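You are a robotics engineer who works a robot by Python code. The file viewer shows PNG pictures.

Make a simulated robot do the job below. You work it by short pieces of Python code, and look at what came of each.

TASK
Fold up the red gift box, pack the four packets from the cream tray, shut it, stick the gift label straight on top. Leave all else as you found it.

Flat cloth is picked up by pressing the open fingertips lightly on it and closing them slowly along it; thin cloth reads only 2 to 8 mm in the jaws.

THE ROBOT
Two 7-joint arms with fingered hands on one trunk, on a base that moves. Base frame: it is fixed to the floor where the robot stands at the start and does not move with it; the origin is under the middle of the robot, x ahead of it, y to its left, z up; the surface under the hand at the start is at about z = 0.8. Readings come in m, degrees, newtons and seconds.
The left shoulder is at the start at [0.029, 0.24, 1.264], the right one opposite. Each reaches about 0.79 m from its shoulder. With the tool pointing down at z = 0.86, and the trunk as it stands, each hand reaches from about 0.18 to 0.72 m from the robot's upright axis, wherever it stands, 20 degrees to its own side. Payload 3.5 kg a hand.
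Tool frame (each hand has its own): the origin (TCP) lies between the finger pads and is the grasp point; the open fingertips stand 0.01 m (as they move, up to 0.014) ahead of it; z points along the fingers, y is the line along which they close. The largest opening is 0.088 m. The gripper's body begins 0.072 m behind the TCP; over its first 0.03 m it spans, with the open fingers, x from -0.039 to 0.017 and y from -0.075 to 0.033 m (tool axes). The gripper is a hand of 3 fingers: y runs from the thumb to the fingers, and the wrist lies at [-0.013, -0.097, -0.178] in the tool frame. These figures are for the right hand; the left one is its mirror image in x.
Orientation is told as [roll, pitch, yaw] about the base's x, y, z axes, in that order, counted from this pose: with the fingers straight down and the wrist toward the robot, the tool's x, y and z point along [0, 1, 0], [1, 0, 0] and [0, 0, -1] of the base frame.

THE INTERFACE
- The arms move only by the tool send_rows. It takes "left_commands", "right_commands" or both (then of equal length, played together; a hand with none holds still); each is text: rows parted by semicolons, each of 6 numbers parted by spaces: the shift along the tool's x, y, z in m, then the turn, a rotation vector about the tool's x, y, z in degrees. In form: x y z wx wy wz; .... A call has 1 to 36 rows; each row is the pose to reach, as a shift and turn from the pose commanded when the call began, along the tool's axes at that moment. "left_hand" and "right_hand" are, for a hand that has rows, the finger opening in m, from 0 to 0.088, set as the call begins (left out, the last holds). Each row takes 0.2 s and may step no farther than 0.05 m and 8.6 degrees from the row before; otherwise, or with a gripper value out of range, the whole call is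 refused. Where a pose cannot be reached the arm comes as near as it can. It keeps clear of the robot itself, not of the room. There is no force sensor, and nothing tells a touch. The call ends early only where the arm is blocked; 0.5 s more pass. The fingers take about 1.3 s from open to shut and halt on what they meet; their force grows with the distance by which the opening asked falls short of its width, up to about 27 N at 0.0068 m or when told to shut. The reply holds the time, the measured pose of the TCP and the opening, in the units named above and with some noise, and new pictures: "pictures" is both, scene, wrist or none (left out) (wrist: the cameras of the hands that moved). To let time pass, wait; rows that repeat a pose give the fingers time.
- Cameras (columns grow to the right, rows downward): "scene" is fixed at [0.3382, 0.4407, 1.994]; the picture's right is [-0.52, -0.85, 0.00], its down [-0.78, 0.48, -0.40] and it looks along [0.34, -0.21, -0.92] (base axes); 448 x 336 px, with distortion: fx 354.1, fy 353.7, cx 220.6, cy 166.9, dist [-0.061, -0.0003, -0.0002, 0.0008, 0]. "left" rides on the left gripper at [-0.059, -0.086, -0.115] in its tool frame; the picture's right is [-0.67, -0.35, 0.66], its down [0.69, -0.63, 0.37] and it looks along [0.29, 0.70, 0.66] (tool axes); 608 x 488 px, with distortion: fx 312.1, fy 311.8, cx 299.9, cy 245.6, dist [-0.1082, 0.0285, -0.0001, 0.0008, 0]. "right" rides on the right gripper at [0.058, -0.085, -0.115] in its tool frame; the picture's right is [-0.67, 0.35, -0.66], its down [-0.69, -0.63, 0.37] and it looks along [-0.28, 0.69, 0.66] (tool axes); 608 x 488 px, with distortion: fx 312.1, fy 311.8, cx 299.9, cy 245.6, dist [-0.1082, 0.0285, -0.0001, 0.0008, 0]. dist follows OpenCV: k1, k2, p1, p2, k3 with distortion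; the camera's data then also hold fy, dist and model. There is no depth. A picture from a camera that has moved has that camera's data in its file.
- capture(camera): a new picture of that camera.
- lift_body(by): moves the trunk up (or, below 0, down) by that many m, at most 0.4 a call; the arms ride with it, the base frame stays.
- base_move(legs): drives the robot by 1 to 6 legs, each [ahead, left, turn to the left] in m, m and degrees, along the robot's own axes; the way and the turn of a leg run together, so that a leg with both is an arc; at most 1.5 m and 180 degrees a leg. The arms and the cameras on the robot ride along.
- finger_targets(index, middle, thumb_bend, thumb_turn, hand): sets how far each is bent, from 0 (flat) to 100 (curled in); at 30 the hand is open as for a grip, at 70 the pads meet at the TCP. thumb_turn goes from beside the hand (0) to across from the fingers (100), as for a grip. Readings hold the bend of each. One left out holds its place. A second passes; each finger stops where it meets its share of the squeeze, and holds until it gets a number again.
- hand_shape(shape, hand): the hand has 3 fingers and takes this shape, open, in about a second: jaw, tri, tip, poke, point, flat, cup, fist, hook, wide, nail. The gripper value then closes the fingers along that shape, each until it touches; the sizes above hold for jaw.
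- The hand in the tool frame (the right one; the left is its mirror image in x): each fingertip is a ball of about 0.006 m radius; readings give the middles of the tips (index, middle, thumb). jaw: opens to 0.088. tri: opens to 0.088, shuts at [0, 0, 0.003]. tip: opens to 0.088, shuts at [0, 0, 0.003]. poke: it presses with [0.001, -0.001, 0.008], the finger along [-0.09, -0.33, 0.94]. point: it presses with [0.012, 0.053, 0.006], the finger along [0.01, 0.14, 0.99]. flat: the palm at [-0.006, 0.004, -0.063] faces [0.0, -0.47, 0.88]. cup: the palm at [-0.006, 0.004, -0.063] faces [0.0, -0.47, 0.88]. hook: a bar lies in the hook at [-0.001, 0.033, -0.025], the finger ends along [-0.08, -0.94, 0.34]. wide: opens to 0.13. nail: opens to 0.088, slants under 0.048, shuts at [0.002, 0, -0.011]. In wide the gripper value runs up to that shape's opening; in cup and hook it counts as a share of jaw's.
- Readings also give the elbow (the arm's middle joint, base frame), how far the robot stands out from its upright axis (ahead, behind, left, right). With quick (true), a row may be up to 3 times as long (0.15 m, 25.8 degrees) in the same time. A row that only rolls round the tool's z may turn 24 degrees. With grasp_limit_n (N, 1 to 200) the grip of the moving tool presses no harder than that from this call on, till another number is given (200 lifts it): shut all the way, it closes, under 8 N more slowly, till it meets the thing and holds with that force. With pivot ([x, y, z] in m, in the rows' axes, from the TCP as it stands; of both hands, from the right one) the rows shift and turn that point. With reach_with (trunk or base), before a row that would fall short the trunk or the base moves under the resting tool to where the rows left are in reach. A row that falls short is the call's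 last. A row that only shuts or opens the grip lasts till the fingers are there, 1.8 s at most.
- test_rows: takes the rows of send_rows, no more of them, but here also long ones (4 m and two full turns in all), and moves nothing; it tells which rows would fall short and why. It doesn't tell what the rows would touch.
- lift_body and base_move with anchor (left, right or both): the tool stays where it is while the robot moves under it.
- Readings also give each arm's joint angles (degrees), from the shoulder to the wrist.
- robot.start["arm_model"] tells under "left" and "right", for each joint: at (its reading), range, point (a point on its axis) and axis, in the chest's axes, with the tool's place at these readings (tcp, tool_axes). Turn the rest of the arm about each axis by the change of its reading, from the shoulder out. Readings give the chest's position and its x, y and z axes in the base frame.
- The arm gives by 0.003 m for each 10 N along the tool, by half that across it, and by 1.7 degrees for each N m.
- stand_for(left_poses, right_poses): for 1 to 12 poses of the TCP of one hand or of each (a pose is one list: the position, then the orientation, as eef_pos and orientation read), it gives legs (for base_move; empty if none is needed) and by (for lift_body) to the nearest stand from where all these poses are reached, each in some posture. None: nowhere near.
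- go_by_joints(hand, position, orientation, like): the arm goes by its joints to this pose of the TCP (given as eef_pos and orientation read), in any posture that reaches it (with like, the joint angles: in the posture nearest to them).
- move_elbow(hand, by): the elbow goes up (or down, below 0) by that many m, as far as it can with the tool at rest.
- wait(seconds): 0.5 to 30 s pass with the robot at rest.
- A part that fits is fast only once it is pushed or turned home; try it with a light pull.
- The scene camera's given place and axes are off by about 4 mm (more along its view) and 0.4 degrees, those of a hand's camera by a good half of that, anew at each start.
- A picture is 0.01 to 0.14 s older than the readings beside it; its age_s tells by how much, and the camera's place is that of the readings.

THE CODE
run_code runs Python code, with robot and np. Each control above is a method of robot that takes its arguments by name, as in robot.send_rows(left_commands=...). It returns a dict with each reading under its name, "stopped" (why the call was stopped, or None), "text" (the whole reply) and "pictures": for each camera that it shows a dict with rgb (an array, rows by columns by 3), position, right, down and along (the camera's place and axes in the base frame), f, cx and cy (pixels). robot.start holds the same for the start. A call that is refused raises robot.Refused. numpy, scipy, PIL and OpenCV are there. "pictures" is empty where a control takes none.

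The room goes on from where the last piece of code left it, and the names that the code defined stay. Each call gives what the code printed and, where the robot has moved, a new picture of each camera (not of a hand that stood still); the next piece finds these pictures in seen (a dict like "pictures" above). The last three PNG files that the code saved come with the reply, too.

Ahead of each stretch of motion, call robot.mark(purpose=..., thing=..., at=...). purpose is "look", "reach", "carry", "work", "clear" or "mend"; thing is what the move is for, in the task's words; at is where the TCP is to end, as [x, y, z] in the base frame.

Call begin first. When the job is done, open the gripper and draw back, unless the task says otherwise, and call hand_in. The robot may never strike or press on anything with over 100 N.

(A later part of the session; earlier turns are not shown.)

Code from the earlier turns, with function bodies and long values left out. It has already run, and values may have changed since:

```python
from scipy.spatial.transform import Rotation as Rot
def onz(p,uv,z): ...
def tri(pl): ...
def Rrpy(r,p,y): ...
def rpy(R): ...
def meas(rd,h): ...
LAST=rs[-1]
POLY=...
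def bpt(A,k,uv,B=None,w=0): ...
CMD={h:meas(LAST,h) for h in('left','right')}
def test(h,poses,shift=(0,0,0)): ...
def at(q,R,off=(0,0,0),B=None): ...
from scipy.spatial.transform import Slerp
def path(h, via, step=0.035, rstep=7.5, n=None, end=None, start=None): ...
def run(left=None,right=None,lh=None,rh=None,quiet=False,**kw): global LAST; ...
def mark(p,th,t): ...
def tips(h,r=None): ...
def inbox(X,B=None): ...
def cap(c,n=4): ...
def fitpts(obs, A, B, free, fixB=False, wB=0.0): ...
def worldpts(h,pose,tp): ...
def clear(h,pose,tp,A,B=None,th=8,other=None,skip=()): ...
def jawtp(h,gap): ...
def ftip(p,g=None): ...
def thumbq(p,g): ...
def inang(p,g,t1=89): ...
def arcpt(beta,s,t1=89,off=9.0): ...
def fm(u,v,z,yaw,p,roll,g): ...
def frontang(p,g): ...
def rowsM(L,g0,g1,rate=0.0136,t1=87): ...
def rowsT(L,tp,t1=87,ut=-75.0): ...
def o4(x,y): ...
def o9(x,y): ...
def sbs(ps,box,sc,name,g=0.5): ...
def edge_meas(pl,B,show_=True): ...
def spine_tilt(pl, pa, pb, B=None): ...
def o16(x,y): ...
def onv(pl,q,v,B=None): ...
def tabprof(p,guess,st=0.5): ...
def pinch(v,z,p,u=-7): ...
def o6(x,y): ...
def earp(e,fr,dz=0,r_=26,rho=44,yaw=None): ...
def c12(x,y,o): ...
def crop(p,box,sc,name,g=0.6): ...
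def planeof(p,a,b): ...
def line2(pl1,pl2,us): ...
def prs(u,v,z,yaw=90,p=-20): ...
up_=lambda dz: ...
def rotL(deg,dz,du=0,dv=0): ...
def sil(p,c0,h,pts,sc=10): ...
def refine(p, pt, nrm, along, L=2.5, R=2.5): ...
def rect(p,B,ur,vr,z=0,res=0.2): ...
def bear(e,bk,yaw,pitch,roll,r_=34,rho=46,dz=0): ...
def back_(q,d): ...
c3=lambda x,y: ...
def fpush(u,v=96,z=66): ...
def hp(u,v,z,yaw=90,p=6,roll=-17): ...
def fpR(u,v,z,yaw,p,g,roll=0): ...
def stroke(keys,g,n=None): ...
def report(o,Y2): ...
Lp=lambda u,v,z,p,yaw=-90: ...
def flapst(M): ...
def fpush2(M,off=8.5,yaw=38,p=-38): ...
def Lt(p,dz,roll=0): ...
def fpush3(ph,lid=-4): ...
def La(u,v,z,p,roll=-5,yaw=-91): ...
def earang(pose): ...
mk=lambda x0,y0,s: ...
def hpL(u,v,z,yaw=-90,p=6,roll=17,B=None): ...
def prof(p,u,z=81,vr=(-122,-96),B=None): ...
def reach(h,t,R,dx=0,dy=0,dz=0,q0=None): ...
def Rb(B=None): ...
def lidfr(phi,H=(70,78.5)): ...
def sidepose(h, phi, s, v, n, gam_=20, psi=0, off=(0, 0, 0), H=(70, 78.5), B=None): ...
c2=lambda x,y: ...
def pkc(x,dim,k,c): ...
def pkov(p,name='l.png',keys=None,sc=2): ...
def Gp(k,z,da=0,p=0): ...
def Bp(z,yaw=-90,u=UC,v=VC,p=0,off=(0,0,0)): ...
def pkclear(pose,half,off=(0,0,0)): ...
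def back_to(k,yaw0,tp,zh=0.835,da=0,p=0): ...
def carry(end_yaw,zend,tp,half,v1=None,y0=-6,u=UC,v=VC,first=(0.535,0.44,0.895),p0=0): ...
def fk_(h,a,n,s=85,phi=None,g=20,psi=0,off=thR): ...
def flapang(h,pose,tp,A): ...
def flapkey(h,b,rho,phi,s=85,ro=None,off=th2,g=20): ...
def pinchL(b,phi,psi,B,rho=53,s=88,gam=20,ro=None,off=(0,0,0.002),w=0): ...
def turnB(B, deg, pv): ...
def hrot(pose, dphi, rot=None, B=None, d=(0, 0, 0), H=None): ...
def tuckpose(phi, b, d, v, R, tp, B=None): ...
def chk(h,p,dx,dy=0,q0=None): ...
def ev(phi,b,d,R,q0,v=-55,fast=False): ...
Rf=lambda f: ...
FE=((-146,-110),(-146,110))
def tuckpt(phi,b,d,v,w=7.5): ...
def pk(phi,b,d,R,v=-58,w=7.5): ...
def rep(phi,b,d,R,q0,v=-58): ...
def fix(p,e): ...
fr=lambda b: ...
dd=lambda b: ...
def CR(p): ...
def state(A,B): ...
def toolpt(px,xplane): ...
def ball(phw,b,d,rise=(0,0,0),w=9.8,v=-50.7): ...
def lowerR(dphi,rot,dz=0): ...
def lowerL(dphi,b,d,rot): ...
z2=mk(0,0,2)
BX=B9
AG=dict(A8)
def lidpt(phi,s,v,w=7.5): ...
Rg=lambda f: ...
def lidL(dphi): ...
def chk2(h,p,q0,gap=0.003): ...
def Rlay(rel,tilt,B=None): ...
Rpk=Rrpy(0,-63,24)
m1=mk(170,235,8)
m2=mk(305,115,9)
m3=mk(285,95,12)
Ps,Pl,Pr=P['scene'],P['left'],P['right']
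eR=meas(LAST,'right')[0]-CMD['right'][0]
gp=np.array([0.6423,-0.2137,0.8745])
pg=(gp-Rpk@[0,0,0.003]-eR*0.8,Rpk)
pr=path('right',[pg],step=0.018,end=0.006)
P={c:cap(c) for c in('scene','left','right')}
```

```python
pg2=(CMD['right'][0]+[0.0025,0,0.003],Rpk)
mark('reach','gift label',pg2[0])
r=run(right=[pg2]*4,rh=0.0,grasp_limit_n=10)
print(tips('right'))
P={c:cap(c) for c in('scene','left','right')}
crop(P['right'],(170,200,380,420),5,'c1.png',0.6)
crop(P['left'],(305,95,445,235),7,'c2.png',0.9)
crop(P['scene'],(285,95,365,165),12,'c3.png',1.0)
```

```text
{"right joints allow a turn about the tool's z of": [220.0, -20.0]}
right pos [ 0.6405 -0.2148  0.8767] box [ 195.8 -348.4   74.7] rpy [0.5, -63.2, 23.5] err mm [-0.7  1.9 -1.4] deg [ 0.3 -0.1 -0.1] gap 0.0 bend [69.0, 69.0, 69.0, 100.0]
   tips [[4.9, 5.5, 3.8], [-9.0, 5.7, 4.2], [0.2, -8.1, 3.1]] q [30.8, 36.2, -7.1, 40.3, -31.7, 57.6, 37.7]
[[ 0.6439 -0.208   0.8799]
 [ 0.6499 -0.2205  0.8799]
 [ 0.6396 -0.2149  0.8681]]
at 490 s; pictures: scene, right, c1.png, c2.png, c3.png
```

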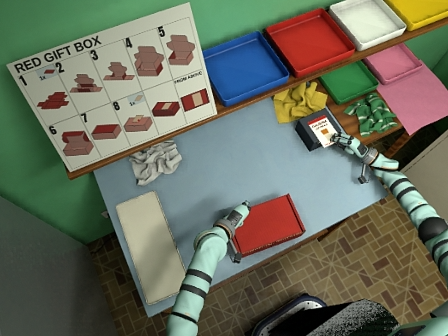

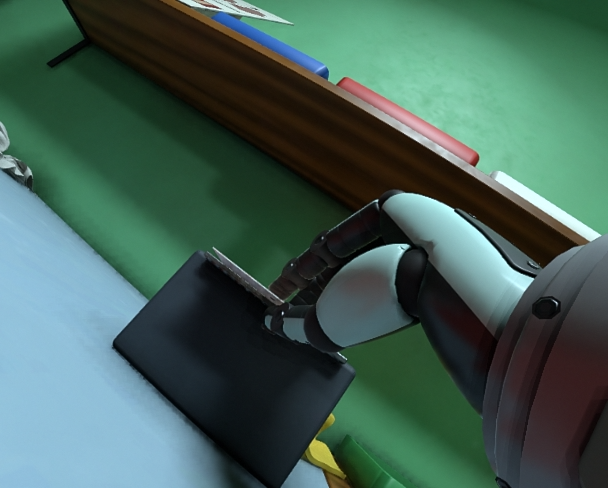

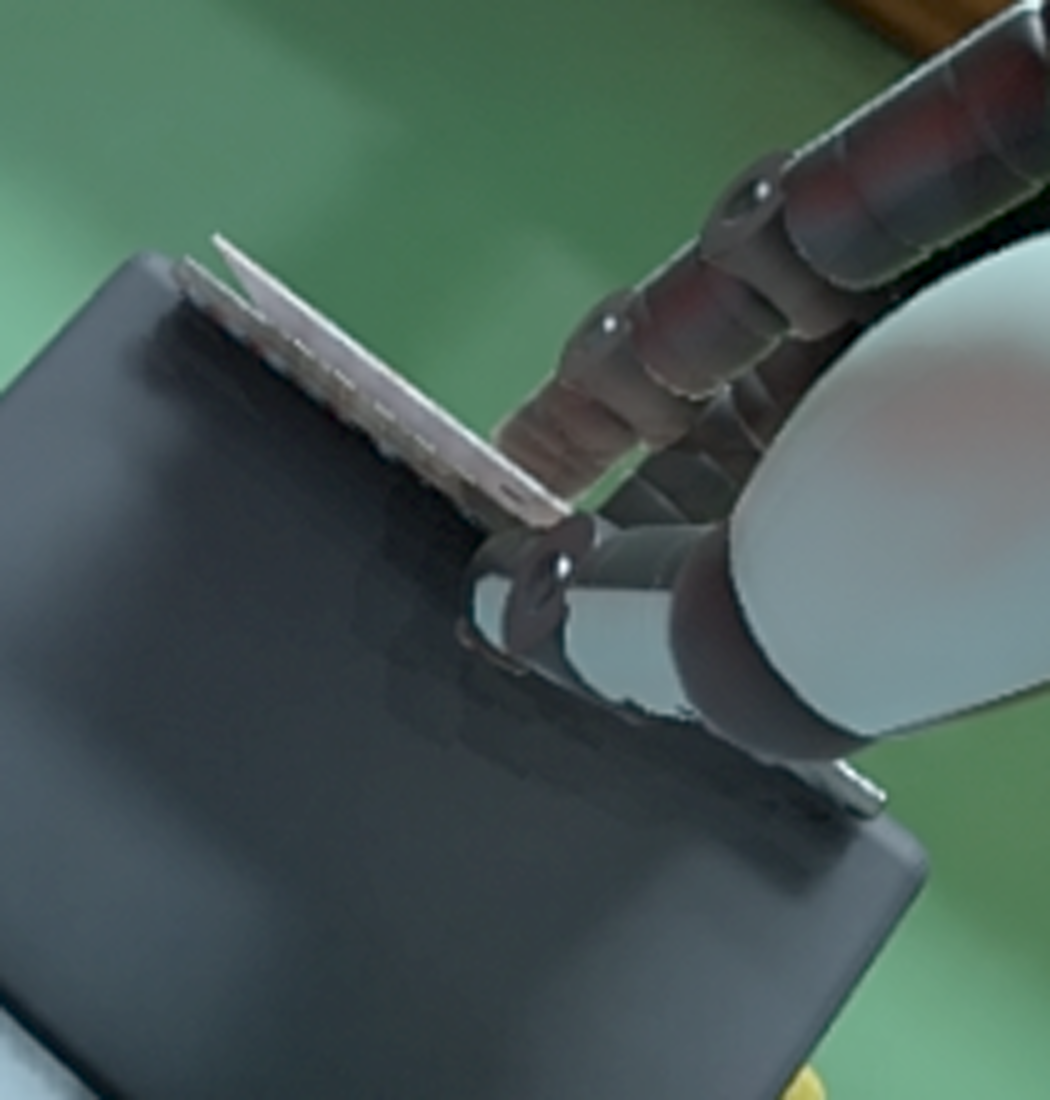

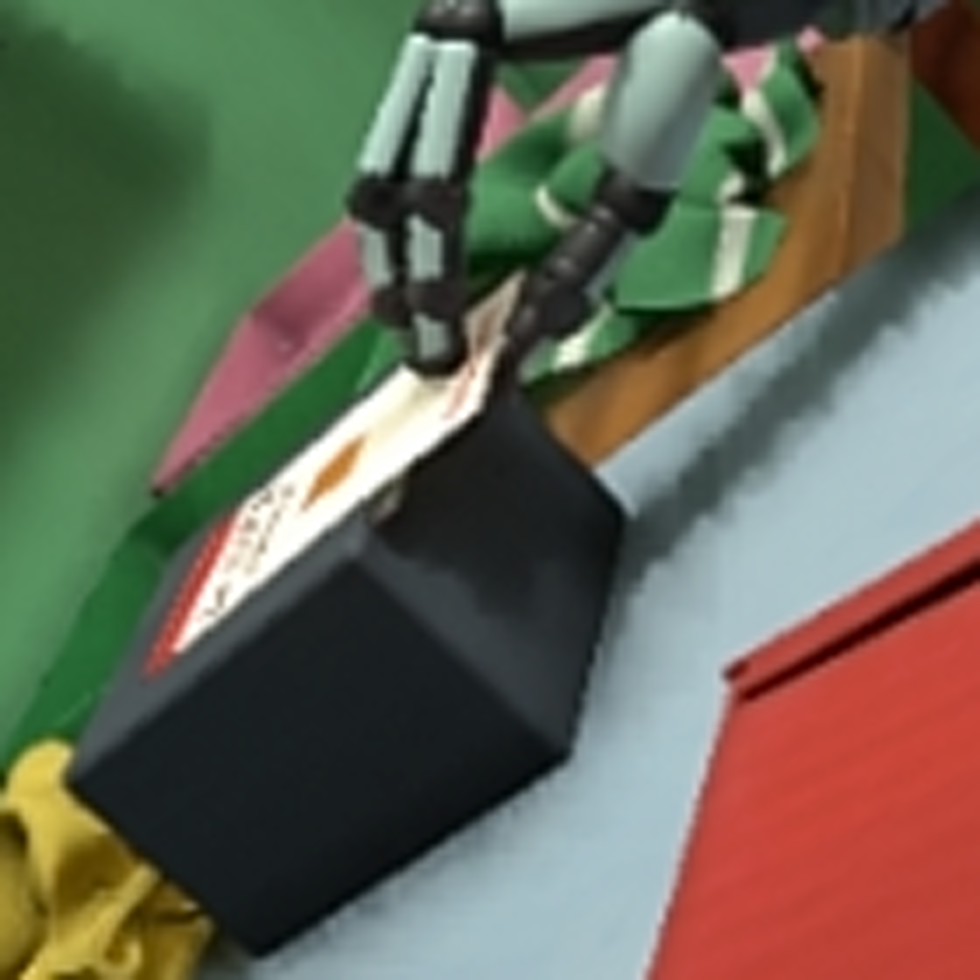

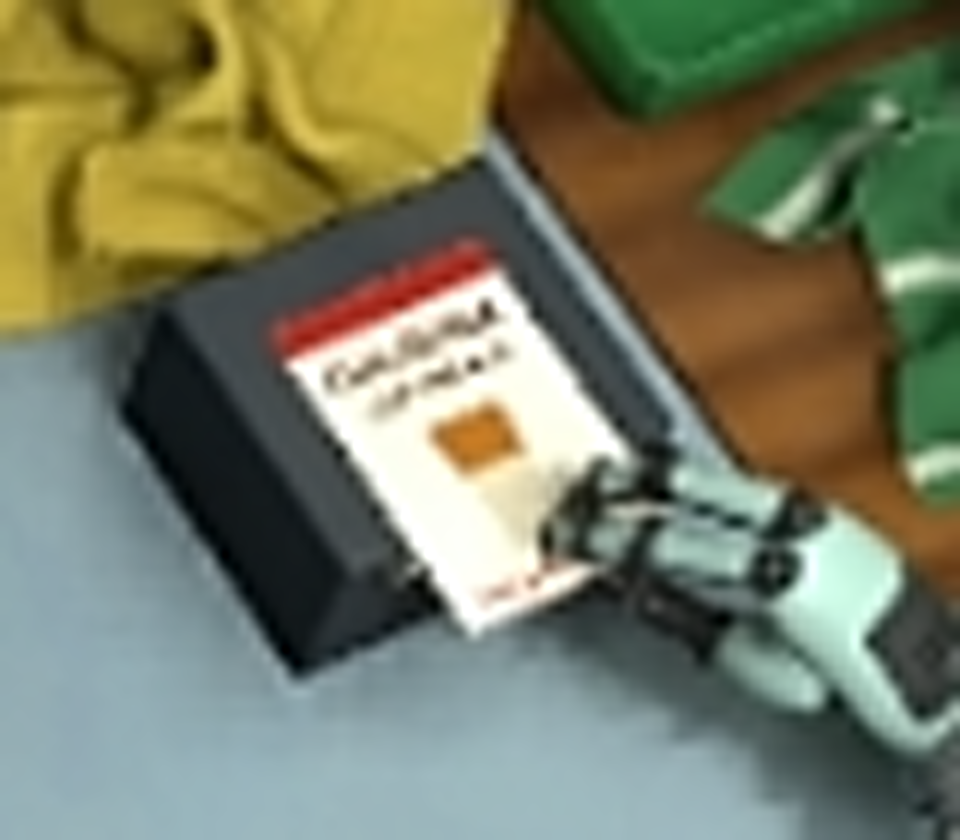

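```python
p0=CMD['right']
pr=[(p0[0]+np.array(d)/1000,p0[1]) for d in ((0,0,2.5),(0,0,6),(0,0,11),(1,0,17),(2,0,24))]
mark('carry','gift label',at((-38,-19,112),Rlay(30,18))[0])
r=run(right=pr)
print(tips('right'))
P={c:cap(c) for c in('scene','left','right')}
crop(P['right'],(120,200,380,480),4,'c1.png',0.6)
crop(P['left'],(305,95,445,235),7,'c2.png',0.9)
crop(P['scene'],(285,95,365,165),12,'c3.png',1.0)
```

```text
{"right joints allow a turn about the tool's z of": [220.0, -30.0]}
right pos [ 0.6432 -0.2138  0.9013] box [ 198.3 -346.8   99.3] rpy [0.6, -63.2, 23.4] err mm [ 0.   2.9 -0.8] deg [ 0.3 -0.1 -0.1] gap 0.0 bend [71.0, 71.0, 71.0, 100.0]
   tips [[5.7, 1.8, 3.5], [-10.0, 4.4, 2.6], [0.3, -4.0, 0.4]] q [28.8, 38.4, -7.0, 48.1, -30.6, 51.3, 43.2]
[[ 0.6445 -0.207   0.9014]
 [ 0.6512 -0.2212  0.904 ]
 [ 0.6417 -0.2141  0.8976]]
at 491 s; pictures: scene, right, c1.png, c2.png, c3.png
```

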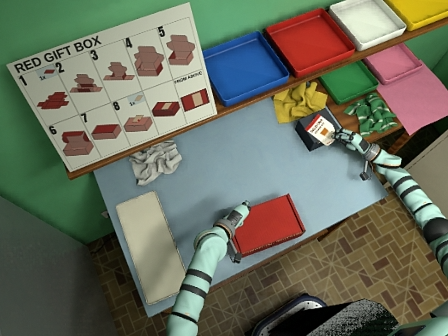

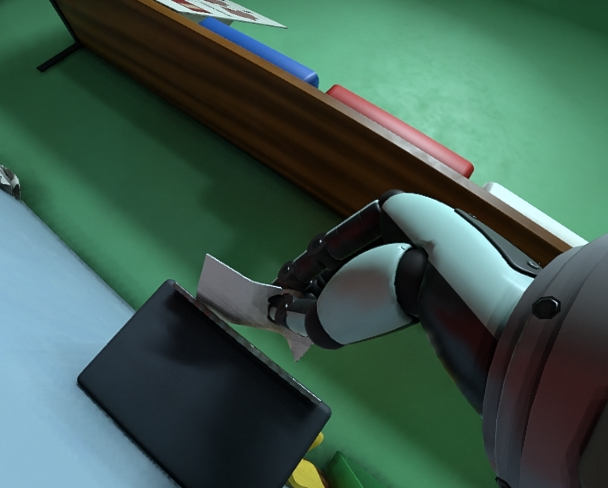

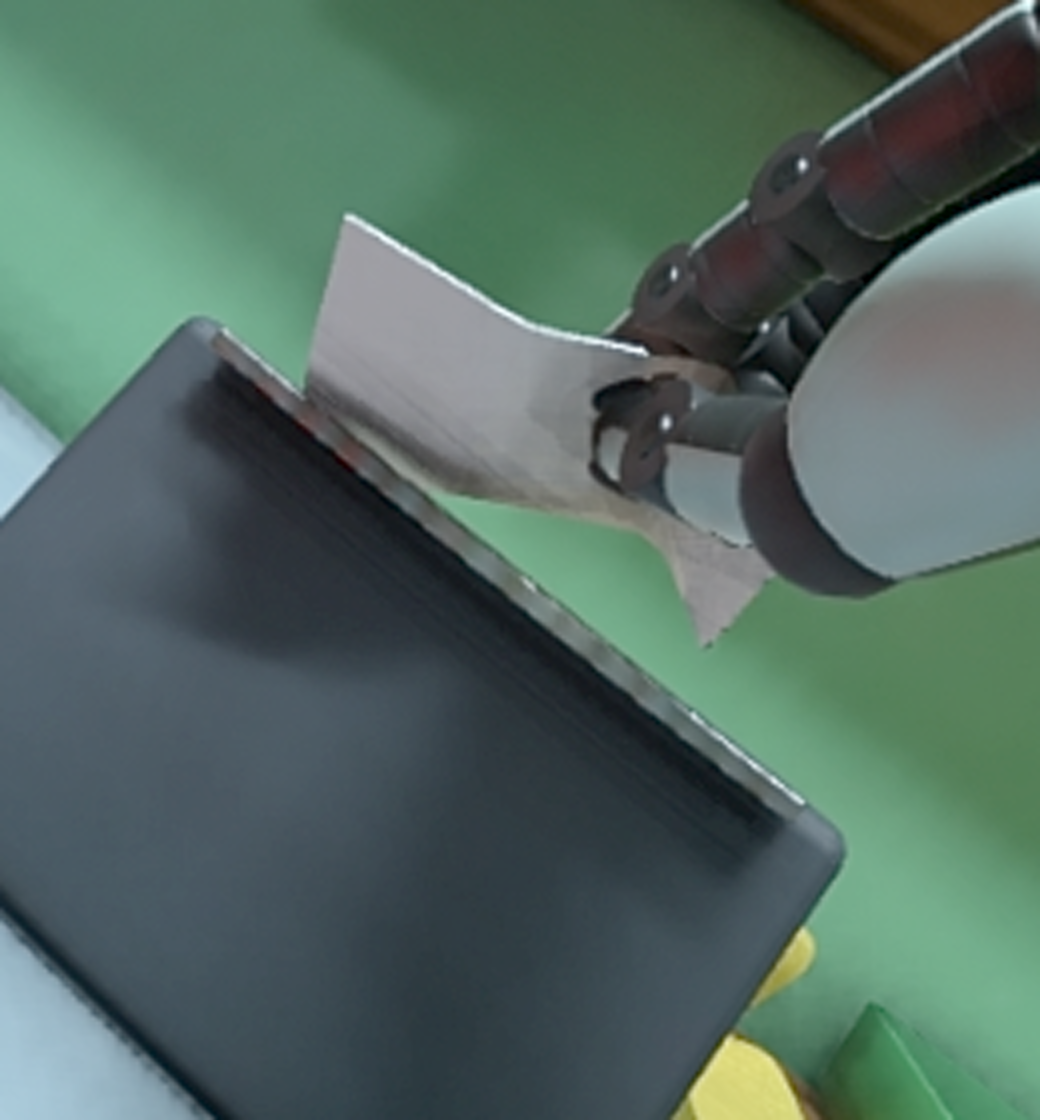

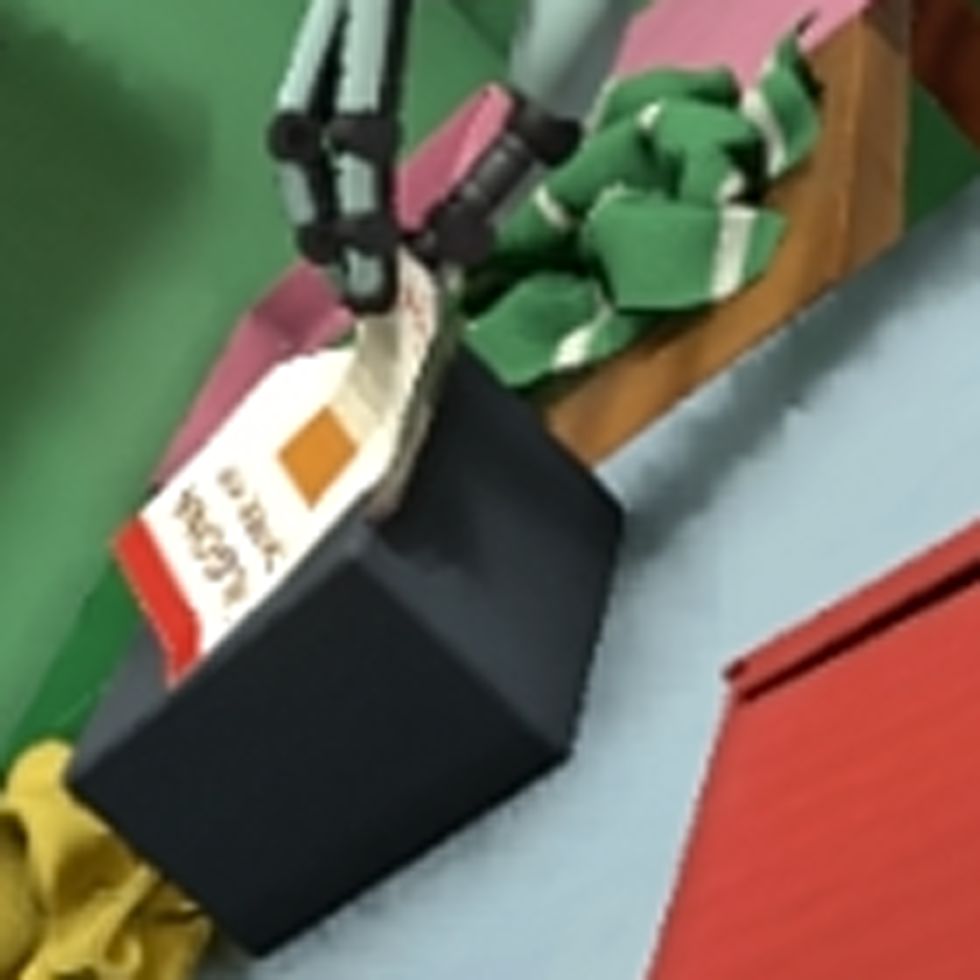

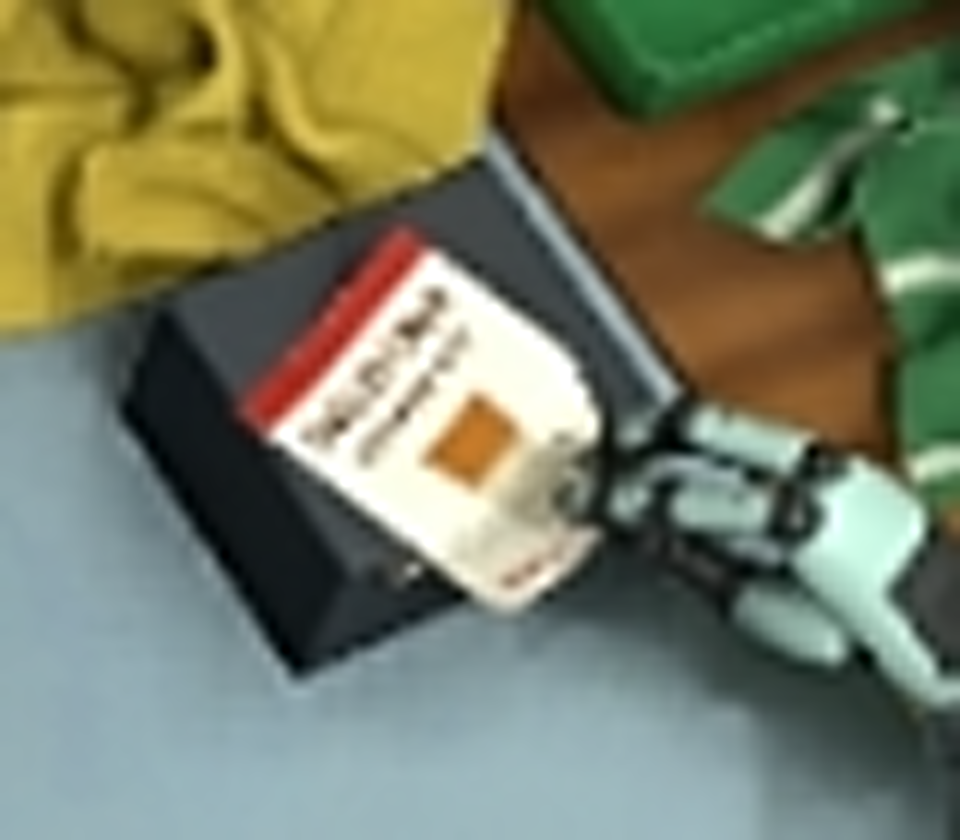

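```python
p0=CMD['right']
via=[(p0[0]+[-0.004,0.002,0.035],p0[1]),(np.array([0.615,-0.17,0.985]),Rrpy(0,-65,22)),(np.array([0.53,-0.04,1.0]),Rrpy(0,-68,18))]
pr=path('right',via,step=0.028,end=0.012)
print(len(pr),test('right',pr))
r=run(right=pr)
print(tips('right'))
P={c:cap(c) for c in('scene','left','right')}
crop(P['right'],(80,180,420,488),3,'c1.png',0.6)
crop(P['left'],(250,0,608,300),3,'c2.png',0.9)
crop(P['scene'],(250,130,380,240),9,'c3.png',1.0)
```

```text
11 ['every row is in reach']
{"right joints allow a turn about the tool's z of": [50.0, -210.0]}
right pos [ 0.5307 -0.0378  1.0001] box [  52.6 -197.2  198.1] rpy [0.8, -68.1, 17.5] err mm [0.7 2.2 0.1] deg [ 0.3 -0.   0.2] gap 0.0 bend [71.0, 71.0, 71.0, 100.0]
   tips [[5.1, 1.8, 3.9], [-9.6, 3.4, 2.2], [-0.2, -4.8, 2.5]] q [3.2, 27.2, -8.2, 114.6, -25.9, -1.7, 54.4]
[[ 0.5332 -0.0316  1.0003]
 [ 0.5369 -0.0459  1.0024]
 [ 0.5313 -0.0378  0.9947]]
at 494 s; pictures: scene, right, c1.png, c2.png, c3.png
```

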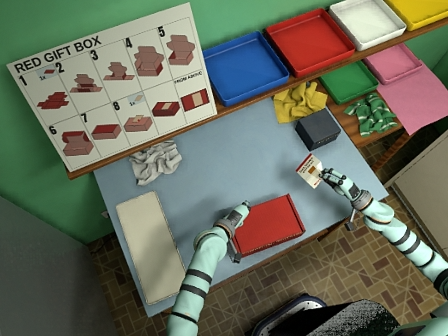

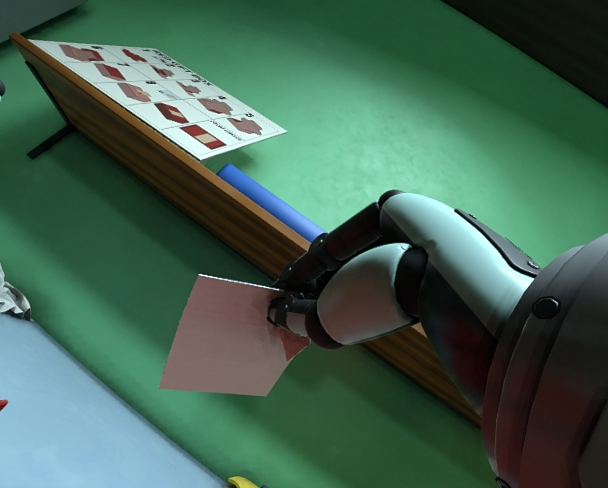

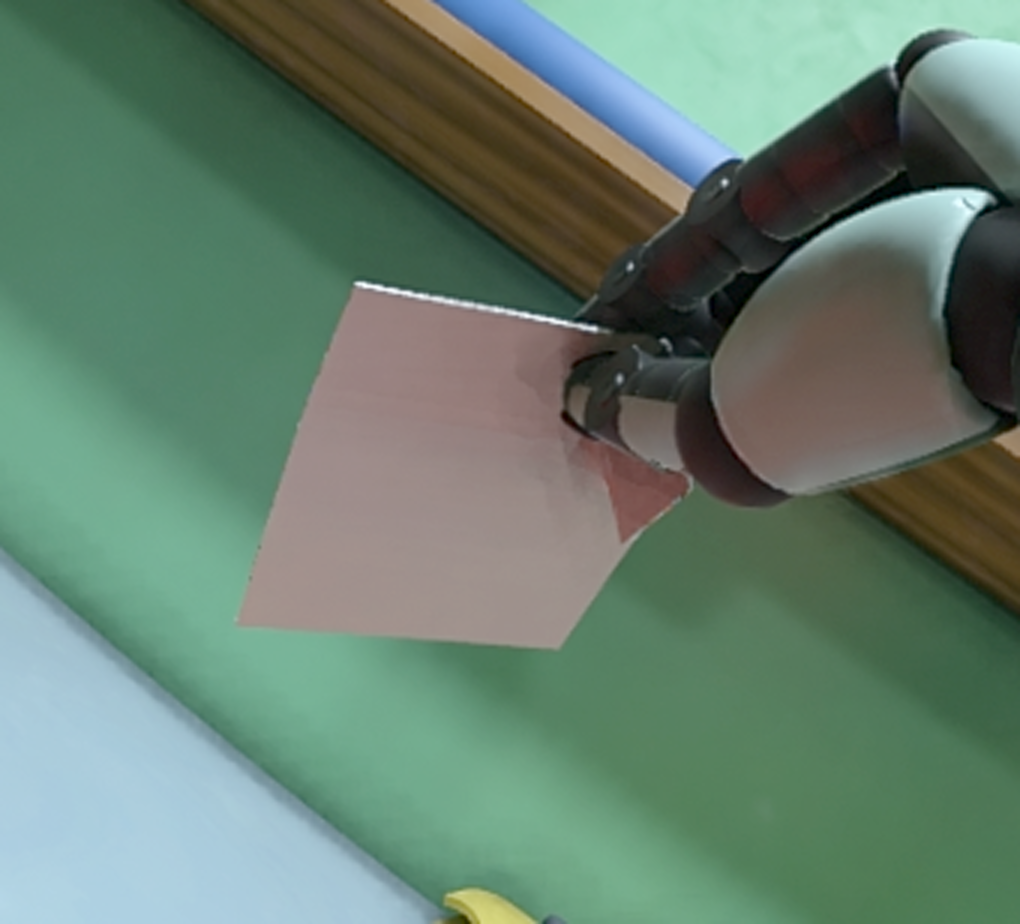

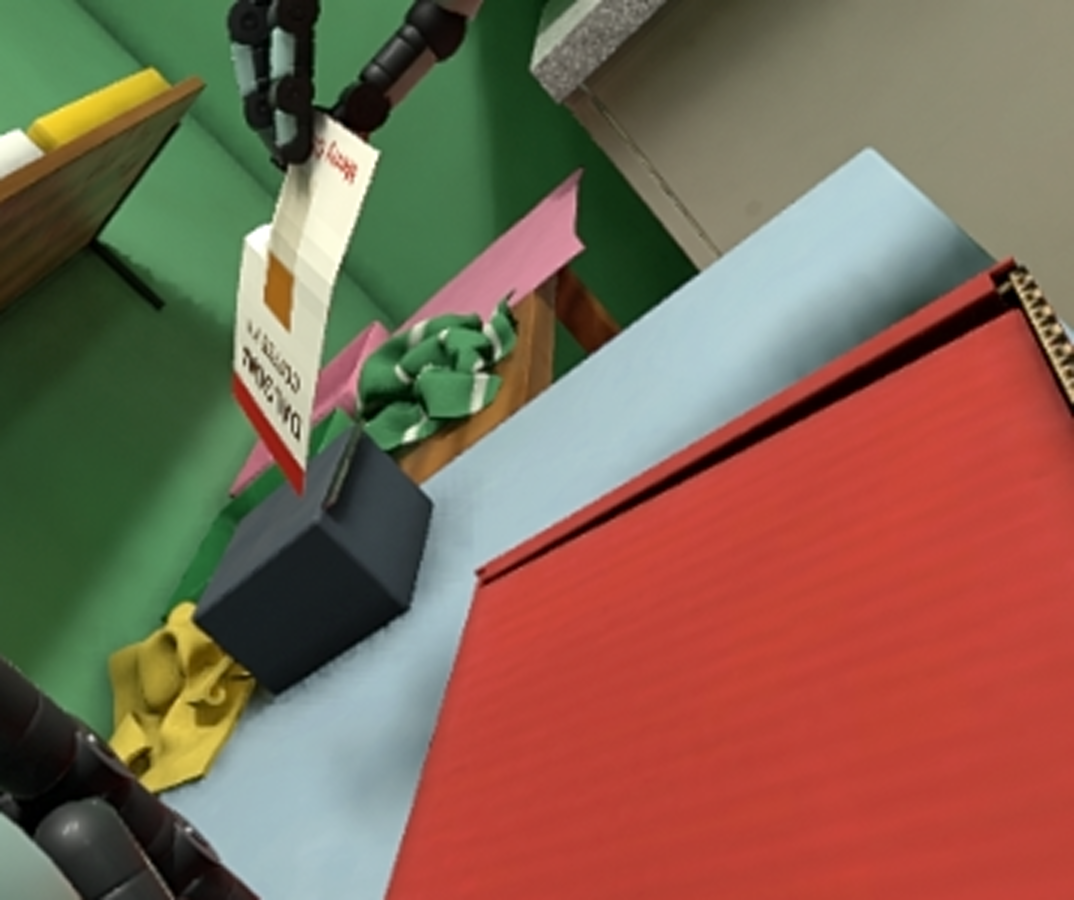

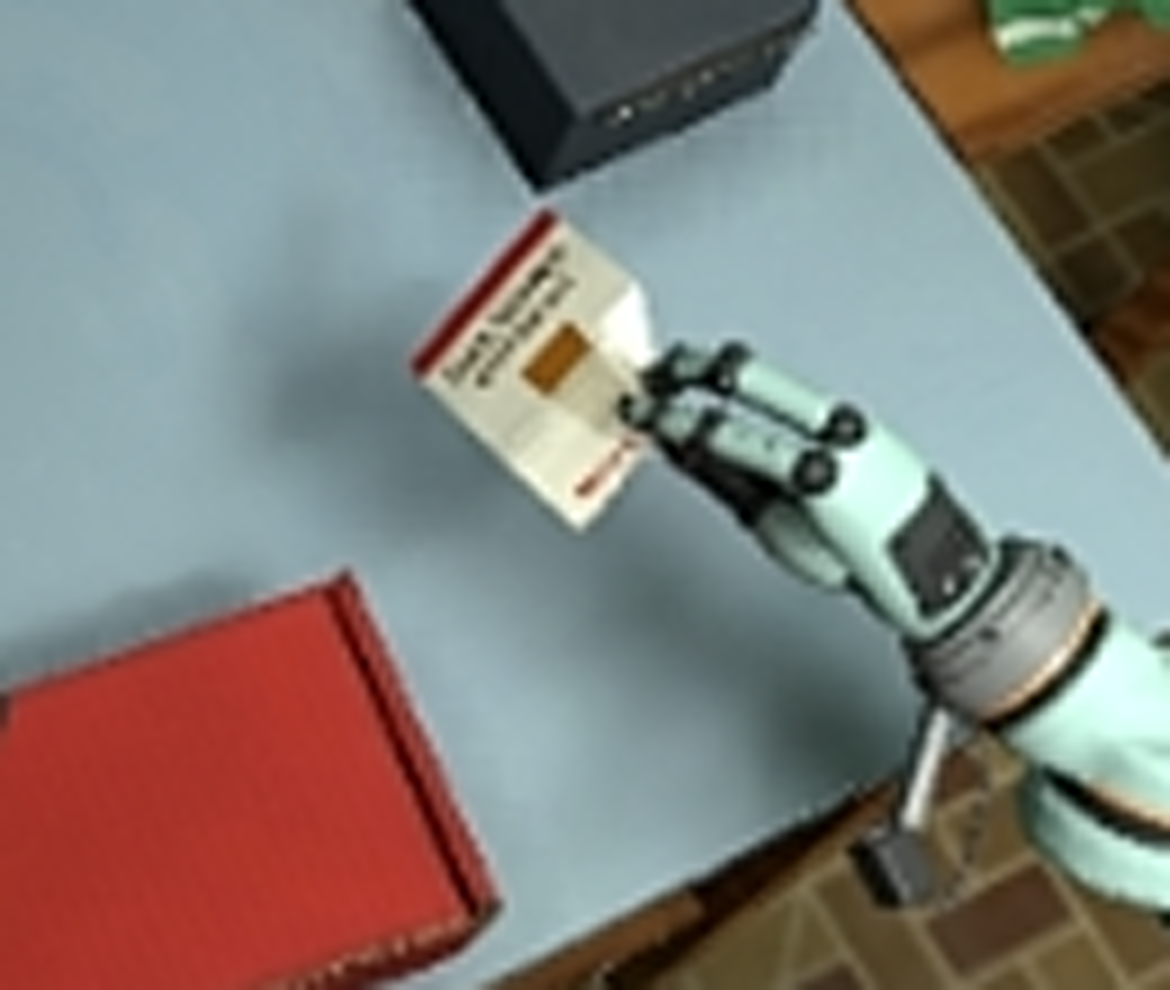

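```python
m1=mk(80,180,3);m2=mk(250,0,3);m3=mk(250,130,9);Ps,Pl,Pr=P['scene'],P['left'],P['right']
C={}
for nm,a,b,c in (('FL',(355,283),(380,152),(580,532)),('BL',(237,627),(302,495),(410,370)),('BR',(559,649),(232,388),(548,206)),('kink',(625,543),(245,236),(638,284))):
    X,res=tri([(Pr,m1(*a)),(Pl,m2(*b)),(Ps,m3(*c))]);C[nm]=X;print(nm,X.round(4),res,tri([(Pr,m1(*a)),(Pl,m2(*b))])[0].round(4))
print([round(np.linalg.norm(C[a]-C[b])*1000,1) for a,b in(('FL','BL'),('BL','BR'),('BR','kink'),('FL','BR'))])
mR=meas(LAST,'right')
for k in C: print(k,((C[k]-mR[0])@mR[1]*1000).round(1))
e1=C['BL']-C['FL'];e2=C['BL']-C['BR'];n_=np.cross(e1,e2);n_/=np.linalg.norm(n_);print(e1/np.linalg.norm(e1),e2/np.linalg.norm(e2),n_,n_@mR[1],(tips('right')-C['BL'])@n_*1000,(C['kink']-C['BL'])@n_*1000)
```

```text
FL [0.5111 0.0002 0.9799] [np.float64(6.5), np.float64(2.4), np.float64(0.4)] [ 0.511  -0.0009  0.9801]
BL [ 0.6053 -0.0111  0.919 ] [np.float64(4.8), np.float64(2.0), np.float64(0.3)] [ 0.6058 -0.0118  0.919 ]
BR [ 0.6212 -0.0758  0.9565] [np.float64(1.8), np.float64(1.2), np.float64(0.2)] [ 0.6204 -0.0753  0.9565]
kink [ 0.5726 -0.067   0.9873] [np.float64(8.2), np.float64(3.5), np.float64(0.6)] [ 0.5717 -0.0649  0.9868]
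[np.float64(112.7), np.float64(76.5), np.float64(58.2), np.float64(135.9)]
FL [ 42.1 -21.5   1.4]
BL [  1.6 -45.8 103.7]
BR [-64.6 -12.5  84.9]
kink [-40.9  -0.3  33.1]
[ 0.8356 -0.0998 -0.5403] [-0.209   0.8459 -0.4907] [0.506  0.5229 0.686 ] [0.3418 0.8751 0.3426] [8.6001 4.3929 0.5332] 1.0911677319324062
at 494 s; pictures: none, as the robot has not moved
```

```python
def labframe(C):
    e2=C['BL']-C['BR'];e2/=np.linalg.norm(e2);e1=C['BL']-C['FL'];e1-=e2*(e1@e2);e1/=np.linalg.norm(e1)
    return (C['BL']+C['BR'])/2,np.c_[e1,e2,np.cross(e1,e2)]
oL,RL_=labframe(C);labH=(mR[1].T@(oL-mR[0]),mR[1].T@RL_)
def laypose(tilt,h,u=60.5,v=-19,roll=0,lab=None):
    lab=lab or labH
    Rw=Rb()@Rot.from_euler('y',tilt,degrees=True).as_matrix()@Rot.from_euler('x',roll,degrees=True).as_matrix();Rr=Rw@lab[1].T
    return at((u,v,78.5+h),Rr,lab[0])
qR=np.array(LAST['right_joint angles'])
for tilt in (20,26,32,40):
    p=laypose(tilt,0);print(tilt,inbox(p[0]),np.round(rpy(p[1])),(p[0]+p[1]@[-0.013,-0.097,-0.178]).round(3),clear('right',p,jawtp('right',0),AG,th=14))
    for sh in ((0,0,0),(0,0.06,0),(-0.03,0.10,0)): print('    ',sh,test('right',[p],shift=sh)[0][:260])
```

```text
20 [-35.1 -27.6 117.5] [ 92. -64. -89.] [0.301 0.169 0.825] [(7, 'thumb', 'front', (-164, -26, -8)), (10, 'thumb', 'lid', (286, -26, -20)), (11, 'thumb', 'tuck', (254, -26, -12))]
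     (0, 0, 0) every row is in reach
     (0, 0.06, 0) every row is in reach
     (-0.03, 0.1, 0) every row is in reach
26 [-30.5 -27.6 127.3] [ 79. -62. -78.] [0.297 0.17  0.854] []
     (0, 0, 0) every row is in reach
     (0, 0.06, 0) every row is in reach
     (-0.03, 0.1, 0) every row is in reach
32 [-24.9 -27.6 136.5] [ 69. -59. -69.] [0.295 0.171 0.883] []
     (0, 0, 0) every row is in reach
     (0, 0.06, 0) every row is in reach
     (-0.03, 0.1, 0) every row is in reach
40 [-16.  -27.6 147.8] [ 57. -54. -59.] [0.298 0.17  0.922] []
     (0, 0, 0) every row is in reach
     (0, 0.06, 0) every row is in reach
     (-0.03, 0.1, 0) every row is in reach
at 494 s; pictures: scene
```

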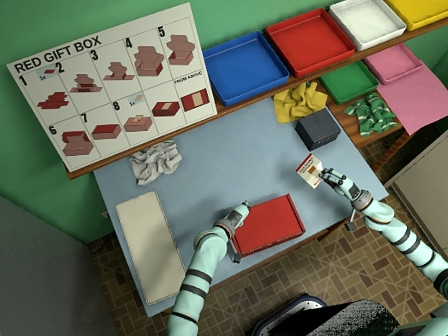

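```python
eR=meas(LAST,'right')[0]-CMD['right'][0]
ph=laypose(28,22);ph=(ph[0]-eR*0.8,ph[1])
slr=Slerp([0,1],Rot.from_matrix([CMD['right'][1],ph[1]]))
via=[(CMD['right'][0]*0.45+ph[0]*0.55+[0,0,0.012],slr(0.65).as_matrix()),ph]
pr=path('right',via,step=0.028,end=0.010)
Ch={k:mR[1].T@(C[k]-mR[0]) for k in C}
othL=worldpts('left',CMD['left'],jawtp('left',0))
for p in pr: print(inbox(p[0]),[inbox(p[0]+p[1]@Ch[k]).round().tolist() for k in('BL','BR')],clear('right',p,jawtp('right',0),AG,th=14,other=othL))
tt=test('right',pr);print(tt)
if tt==['every row is in reach']:
    mark('carry','gift label',laypose(28,0)[0])
    r=run(right=pr)
    P={c:cap(c) for c in('scene','left','right')}
    crop(P['right'],(0,180,420,488),3,'c1.png',0.6)
    crop(P['left'],(280,0,608,488),2,'c2.png',0.9)
    crop(P['scene'],(215,180,325,275),10,'c3.png',1.0)
```

```text
[  41.2 -176.1  196.8] [[113.0, -132.0, 121.0], [136.0, -198.0, 152.0]] []
[  29.4 -151.4  193.5] [[105.0, -106.0, 122.0], [124.0, -176.0, 148.0]] []
[  17.6 -126.8  189.1] [[97.0, -80.0, 123.0], [111.0, -153.0, 142.0]] []
[   5.9 -102.3  184.1] [[88.0, -55.0, 122.0], [98.0, -130.0, 136.0]] []
[ -5.5 -78.5 176.1] [[79.0, -31.0, 118.0], [86.0, -107.0, 126.0]] []
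[-16.3 -55.8 165.8] [[71.0, -8.0, 111.0], [74.0, -85.0, 115.0]] []
[-24.  -39.7 157.7] [[64.0, 7.0, 104.0], [66.0, -69.0, 106.0]] []
[-28.9 -29.4 152.3] [[60.0, 17.0, 100.0], [60.0, -59.0, 100.0]] []
['every row is in reach']
{"right joints allow a turn about the tool's z of": [30.0, -290.0]}
right pos [0.4862 0.1453 0.9524] box [-27.9 -26.8 150.4] rpy [75.7, -60.9, -74.4] err mm [ 1.5  2.4 -1.9] deg [-0.1 -0.2  0.3] gap 0.0 bend [71.0, 71.0, 71.0, 100.0]
   tips [[5.8, 0.8, 3.2], [-10.1, 3.6, 3.0], [-0.2, -4.8, 2.5]] q [18.6, 7.7, -53.6, 90.7, -74.9, -89.1, 153.1]
at 498 s; pictures: scene, right, c1.png, c2.png, c3.png
```

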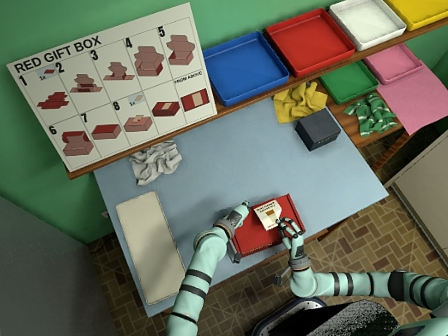

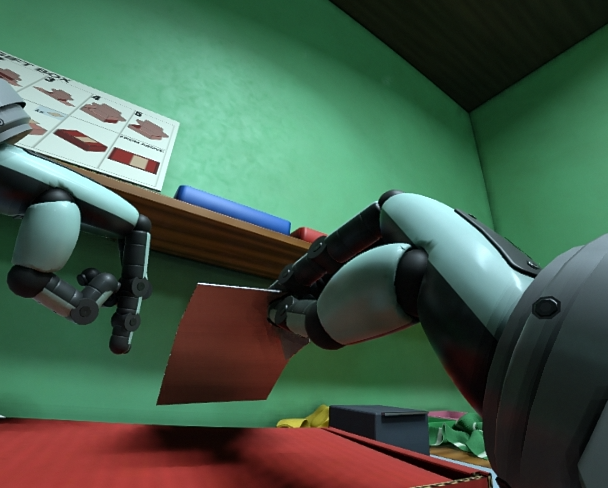

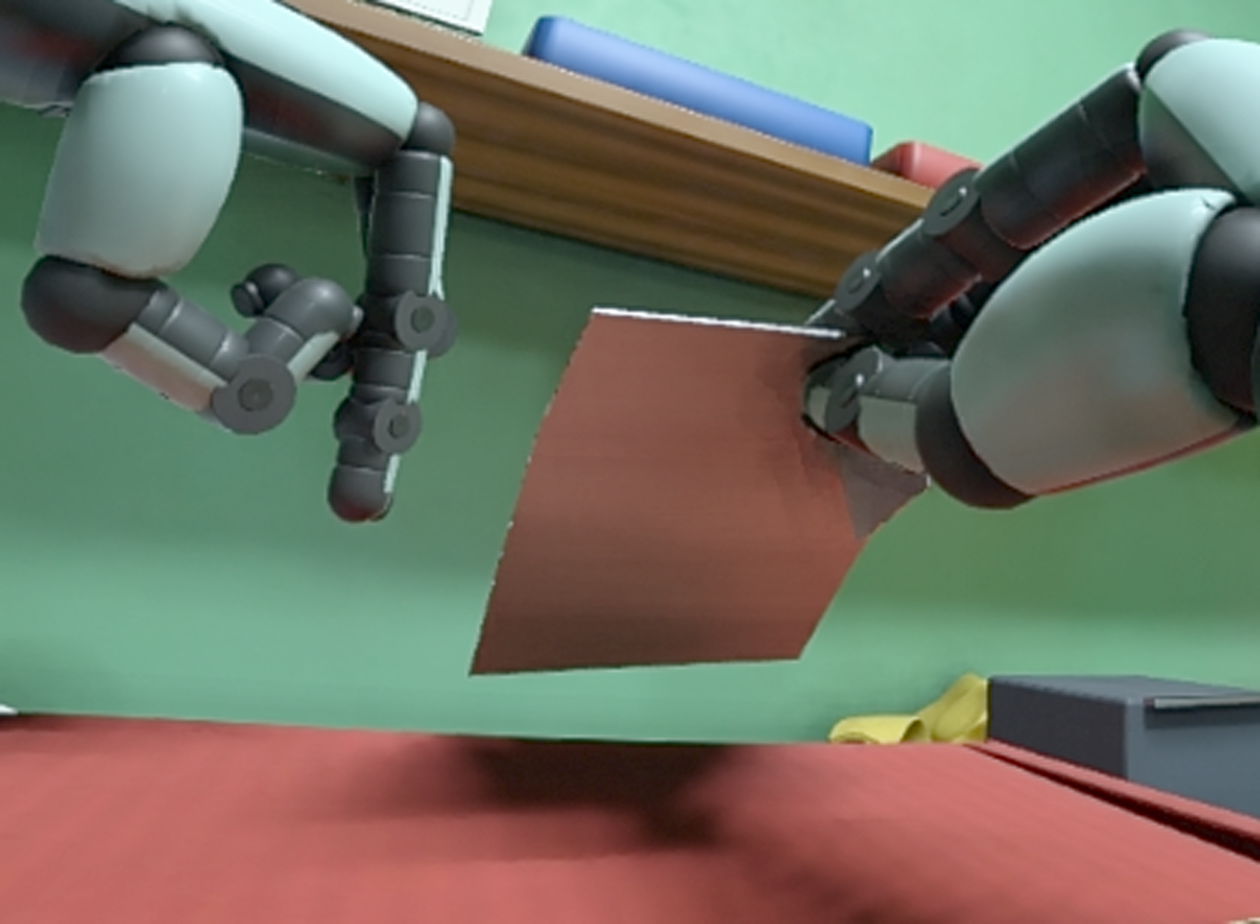

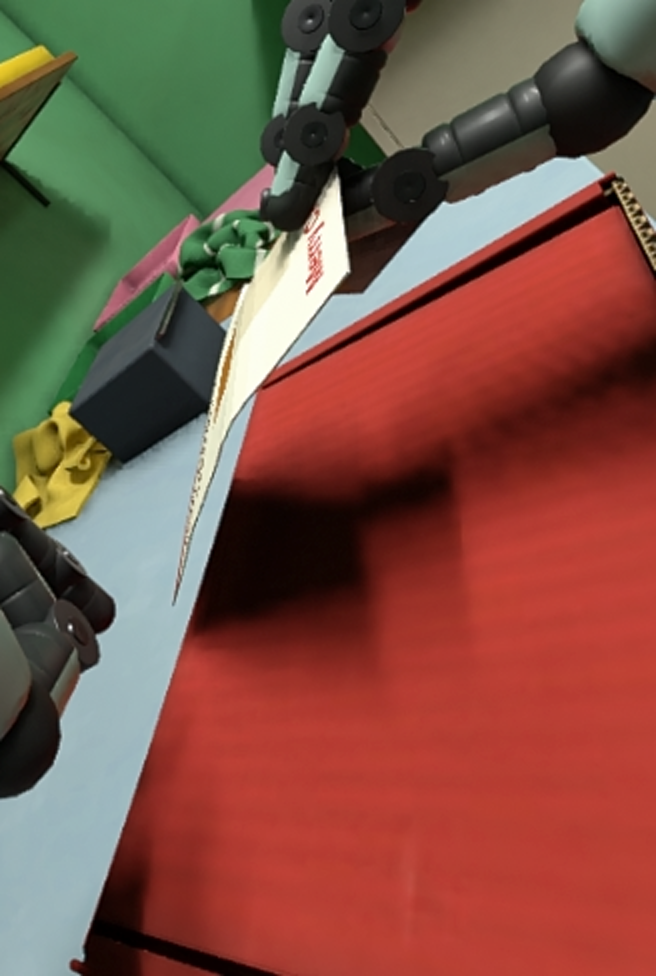

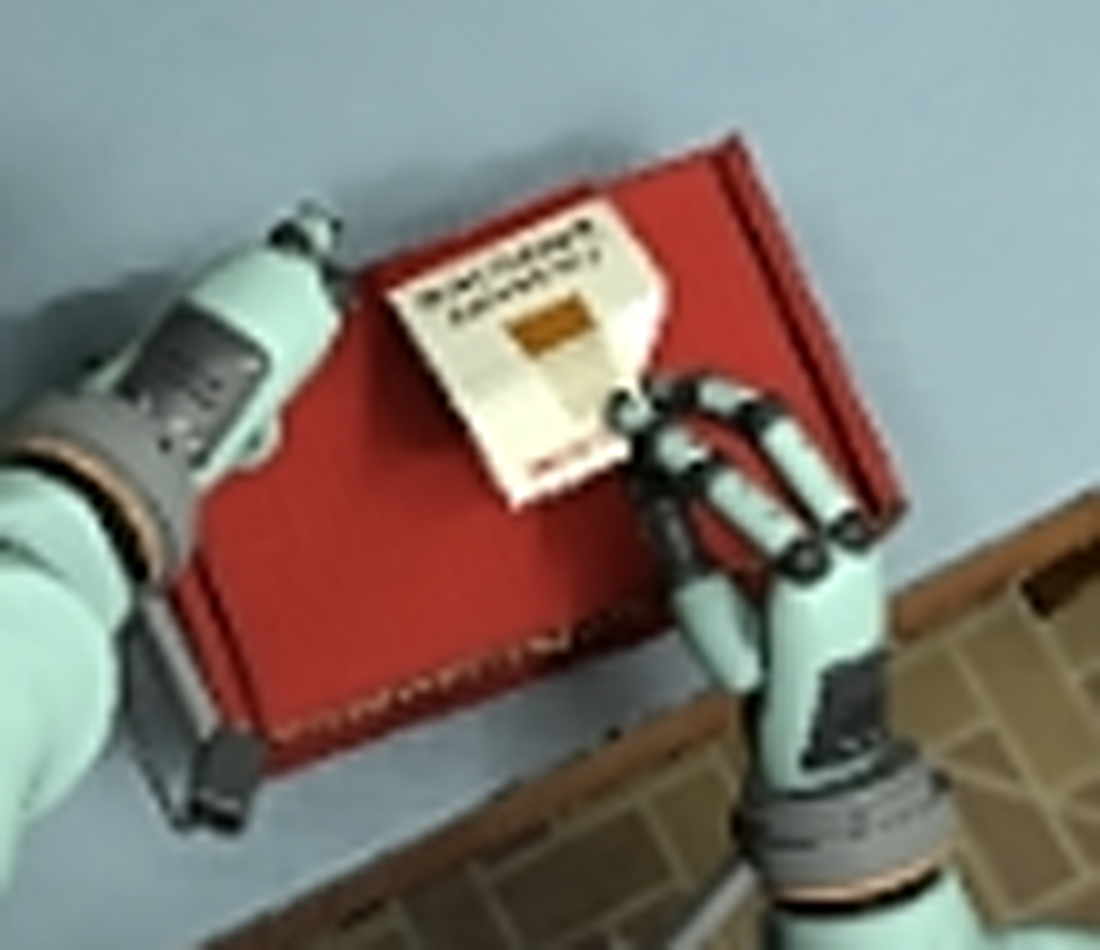

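```python
m1=mk(0,180,3);m2=mk(280,0,2);m3=mk(215,180,10);Ps,Pl,Pr=P['scene'],P['left'],P['right']
HE=((146,-102),(146,102));RE=((146,-102),(274,-102));LE=((146,102),(274,102))
obs=[(Pr,m1(100,716),'lid',HE,-1.25),(Pr,m1(800,743),'lid',HE,-1.25),(Pr,m1(962,745),'lid',(145,-102),-1.25),(Pr,m1(1200,845),'lid',RE,-1.25),(Pr,m1(990,741),'outR',(68,-192),-1.25),
(Pl,m2(261,390),'lid',(145,-102),-1.25),(Pl,m2(590,215),'lid',RE,-1.25),(Pl,m2(92,922),'lid',(145,102),-1.25),(Pl,m2(280,972),'lid',LE,-1.25),(Pl,m2(160,730),'lid',HE,-1.25),(Pl,m2(614,176),'outR',(-68,-192),-1.25),(Pl,m2(72,963),'outL',(68,192),-1.25),
(Ps,m3(738,133),'outR',(68,-192),-1.25),(Ps,m3(908,508),'outR',(-68,-192),-1.25),(Ps,m3(712,150),'lid',(145,-102),-1.25),(Ps,m3(300,728),'front',FE),(Ps,m3(540,648),'front',FE),(Ps,m3(260,715),'lid',LE,-1.25)]
A9,B10=fitpts(obs,dict(AG,rock=0),BX,['lid','dz'])
for nm,pp_ in (('r',Pr),('l',Pl),('s',Ps)): fitpts([o for o in obs if o[0] is pp_],A9,B10,['dz'] if nm!='s' else [],wB=0.05)
C={}
for nm,a,b,c in (('FL',(591,310),(350,272),(514,510)),('BL',(469,675),(173,607),(374,270)),('BR',(800,658),None,(593,176)),('kink',(863,540),None,(668,288))):
    ob=[(Pr,m1(*a)),(Ps,m3(*c))]+([(Pl,m2(*b))] if b else []);X,res=tri(ob);C[nm]=X;print(nm,inbox(X,B10),res,inbox(tri(ob[:2])[0],B10),inbox(tri([ob[0],ob[2]])[0],B10) if b else '')
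print([round(np.linalg.norm(C[a]-C[b])*1000,1) for a,b in(('FL','BL'),('BL','BR'),('BR','kink'),('FL','BR'))])
X,res=tri([(Pr,m1(930,483)),(Pl,m2(360,292))]);print('FR?',inbox(X,B10),res)
print(inbox(bpt(A9,'lid',POLY['lid'],B10,w=-1.25),B10))
```

```text
c [0.5159 0.1678] yaw -11.85 {'lid': 91.5, 'dz': -1.3} res [1.8 1.5 3.1 0.6 2.4 4.2 0.2 2.4 0.5 2.4 3.5 5.3 2.4 3.3 2.4 0.9 1.1 1. ]
c [0.5277 0.1591] yaw -12.86 {'dz': -2.0} res [0.1 0.2 2.5 0.3 2.1]
c [0.5156 0.1671] yaw -12.51 {'dz': -3.6} res [1.9 1.7 3.1 1.1 1.  3.1 3.9]
c [0.5169 0.1679] yaw -11.78 {} res [1.2 2.2 3.2 0.1 2.1 0.8]
FL [-36.   17.1 148.3] [np.float64(4.8), np.float64(0.4), np.float64(3.0)] [-36.   16.9 149.1] [-36.   16.1 148.2]
BL [62.6 18.1 90.4] [np.float64(4.2), np.float64(0.4), np.float64(3.6)] [63.2 18.  91.9] [60.5 18.1 90.9]
BR [ 66.9 -58.3  99. ] [np.float64(0.3), np.float64(0.1)] [ 66.9 -58.3  99. ] 
kink [ 18.8 -55.5 126.3] [np.float64(5.4), np.float64(1.1)] [ 18.8 -55.5 126.3] 
[np.float64(114.4), np.float64(77.1), np.float64(55.4), np.float64(136.8)]
FR? [-18.7 -41.5 126.9] [np.float64(17.4), np.float64(17.4)]
[[  67.  -102.    78.4]
 [ -60.9 -102.    74.3]
 [ -60.9  102.    74.3]
 [  67.   102.    78.4]]
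at 498 s; pictures: none, as the robot has not moved
```

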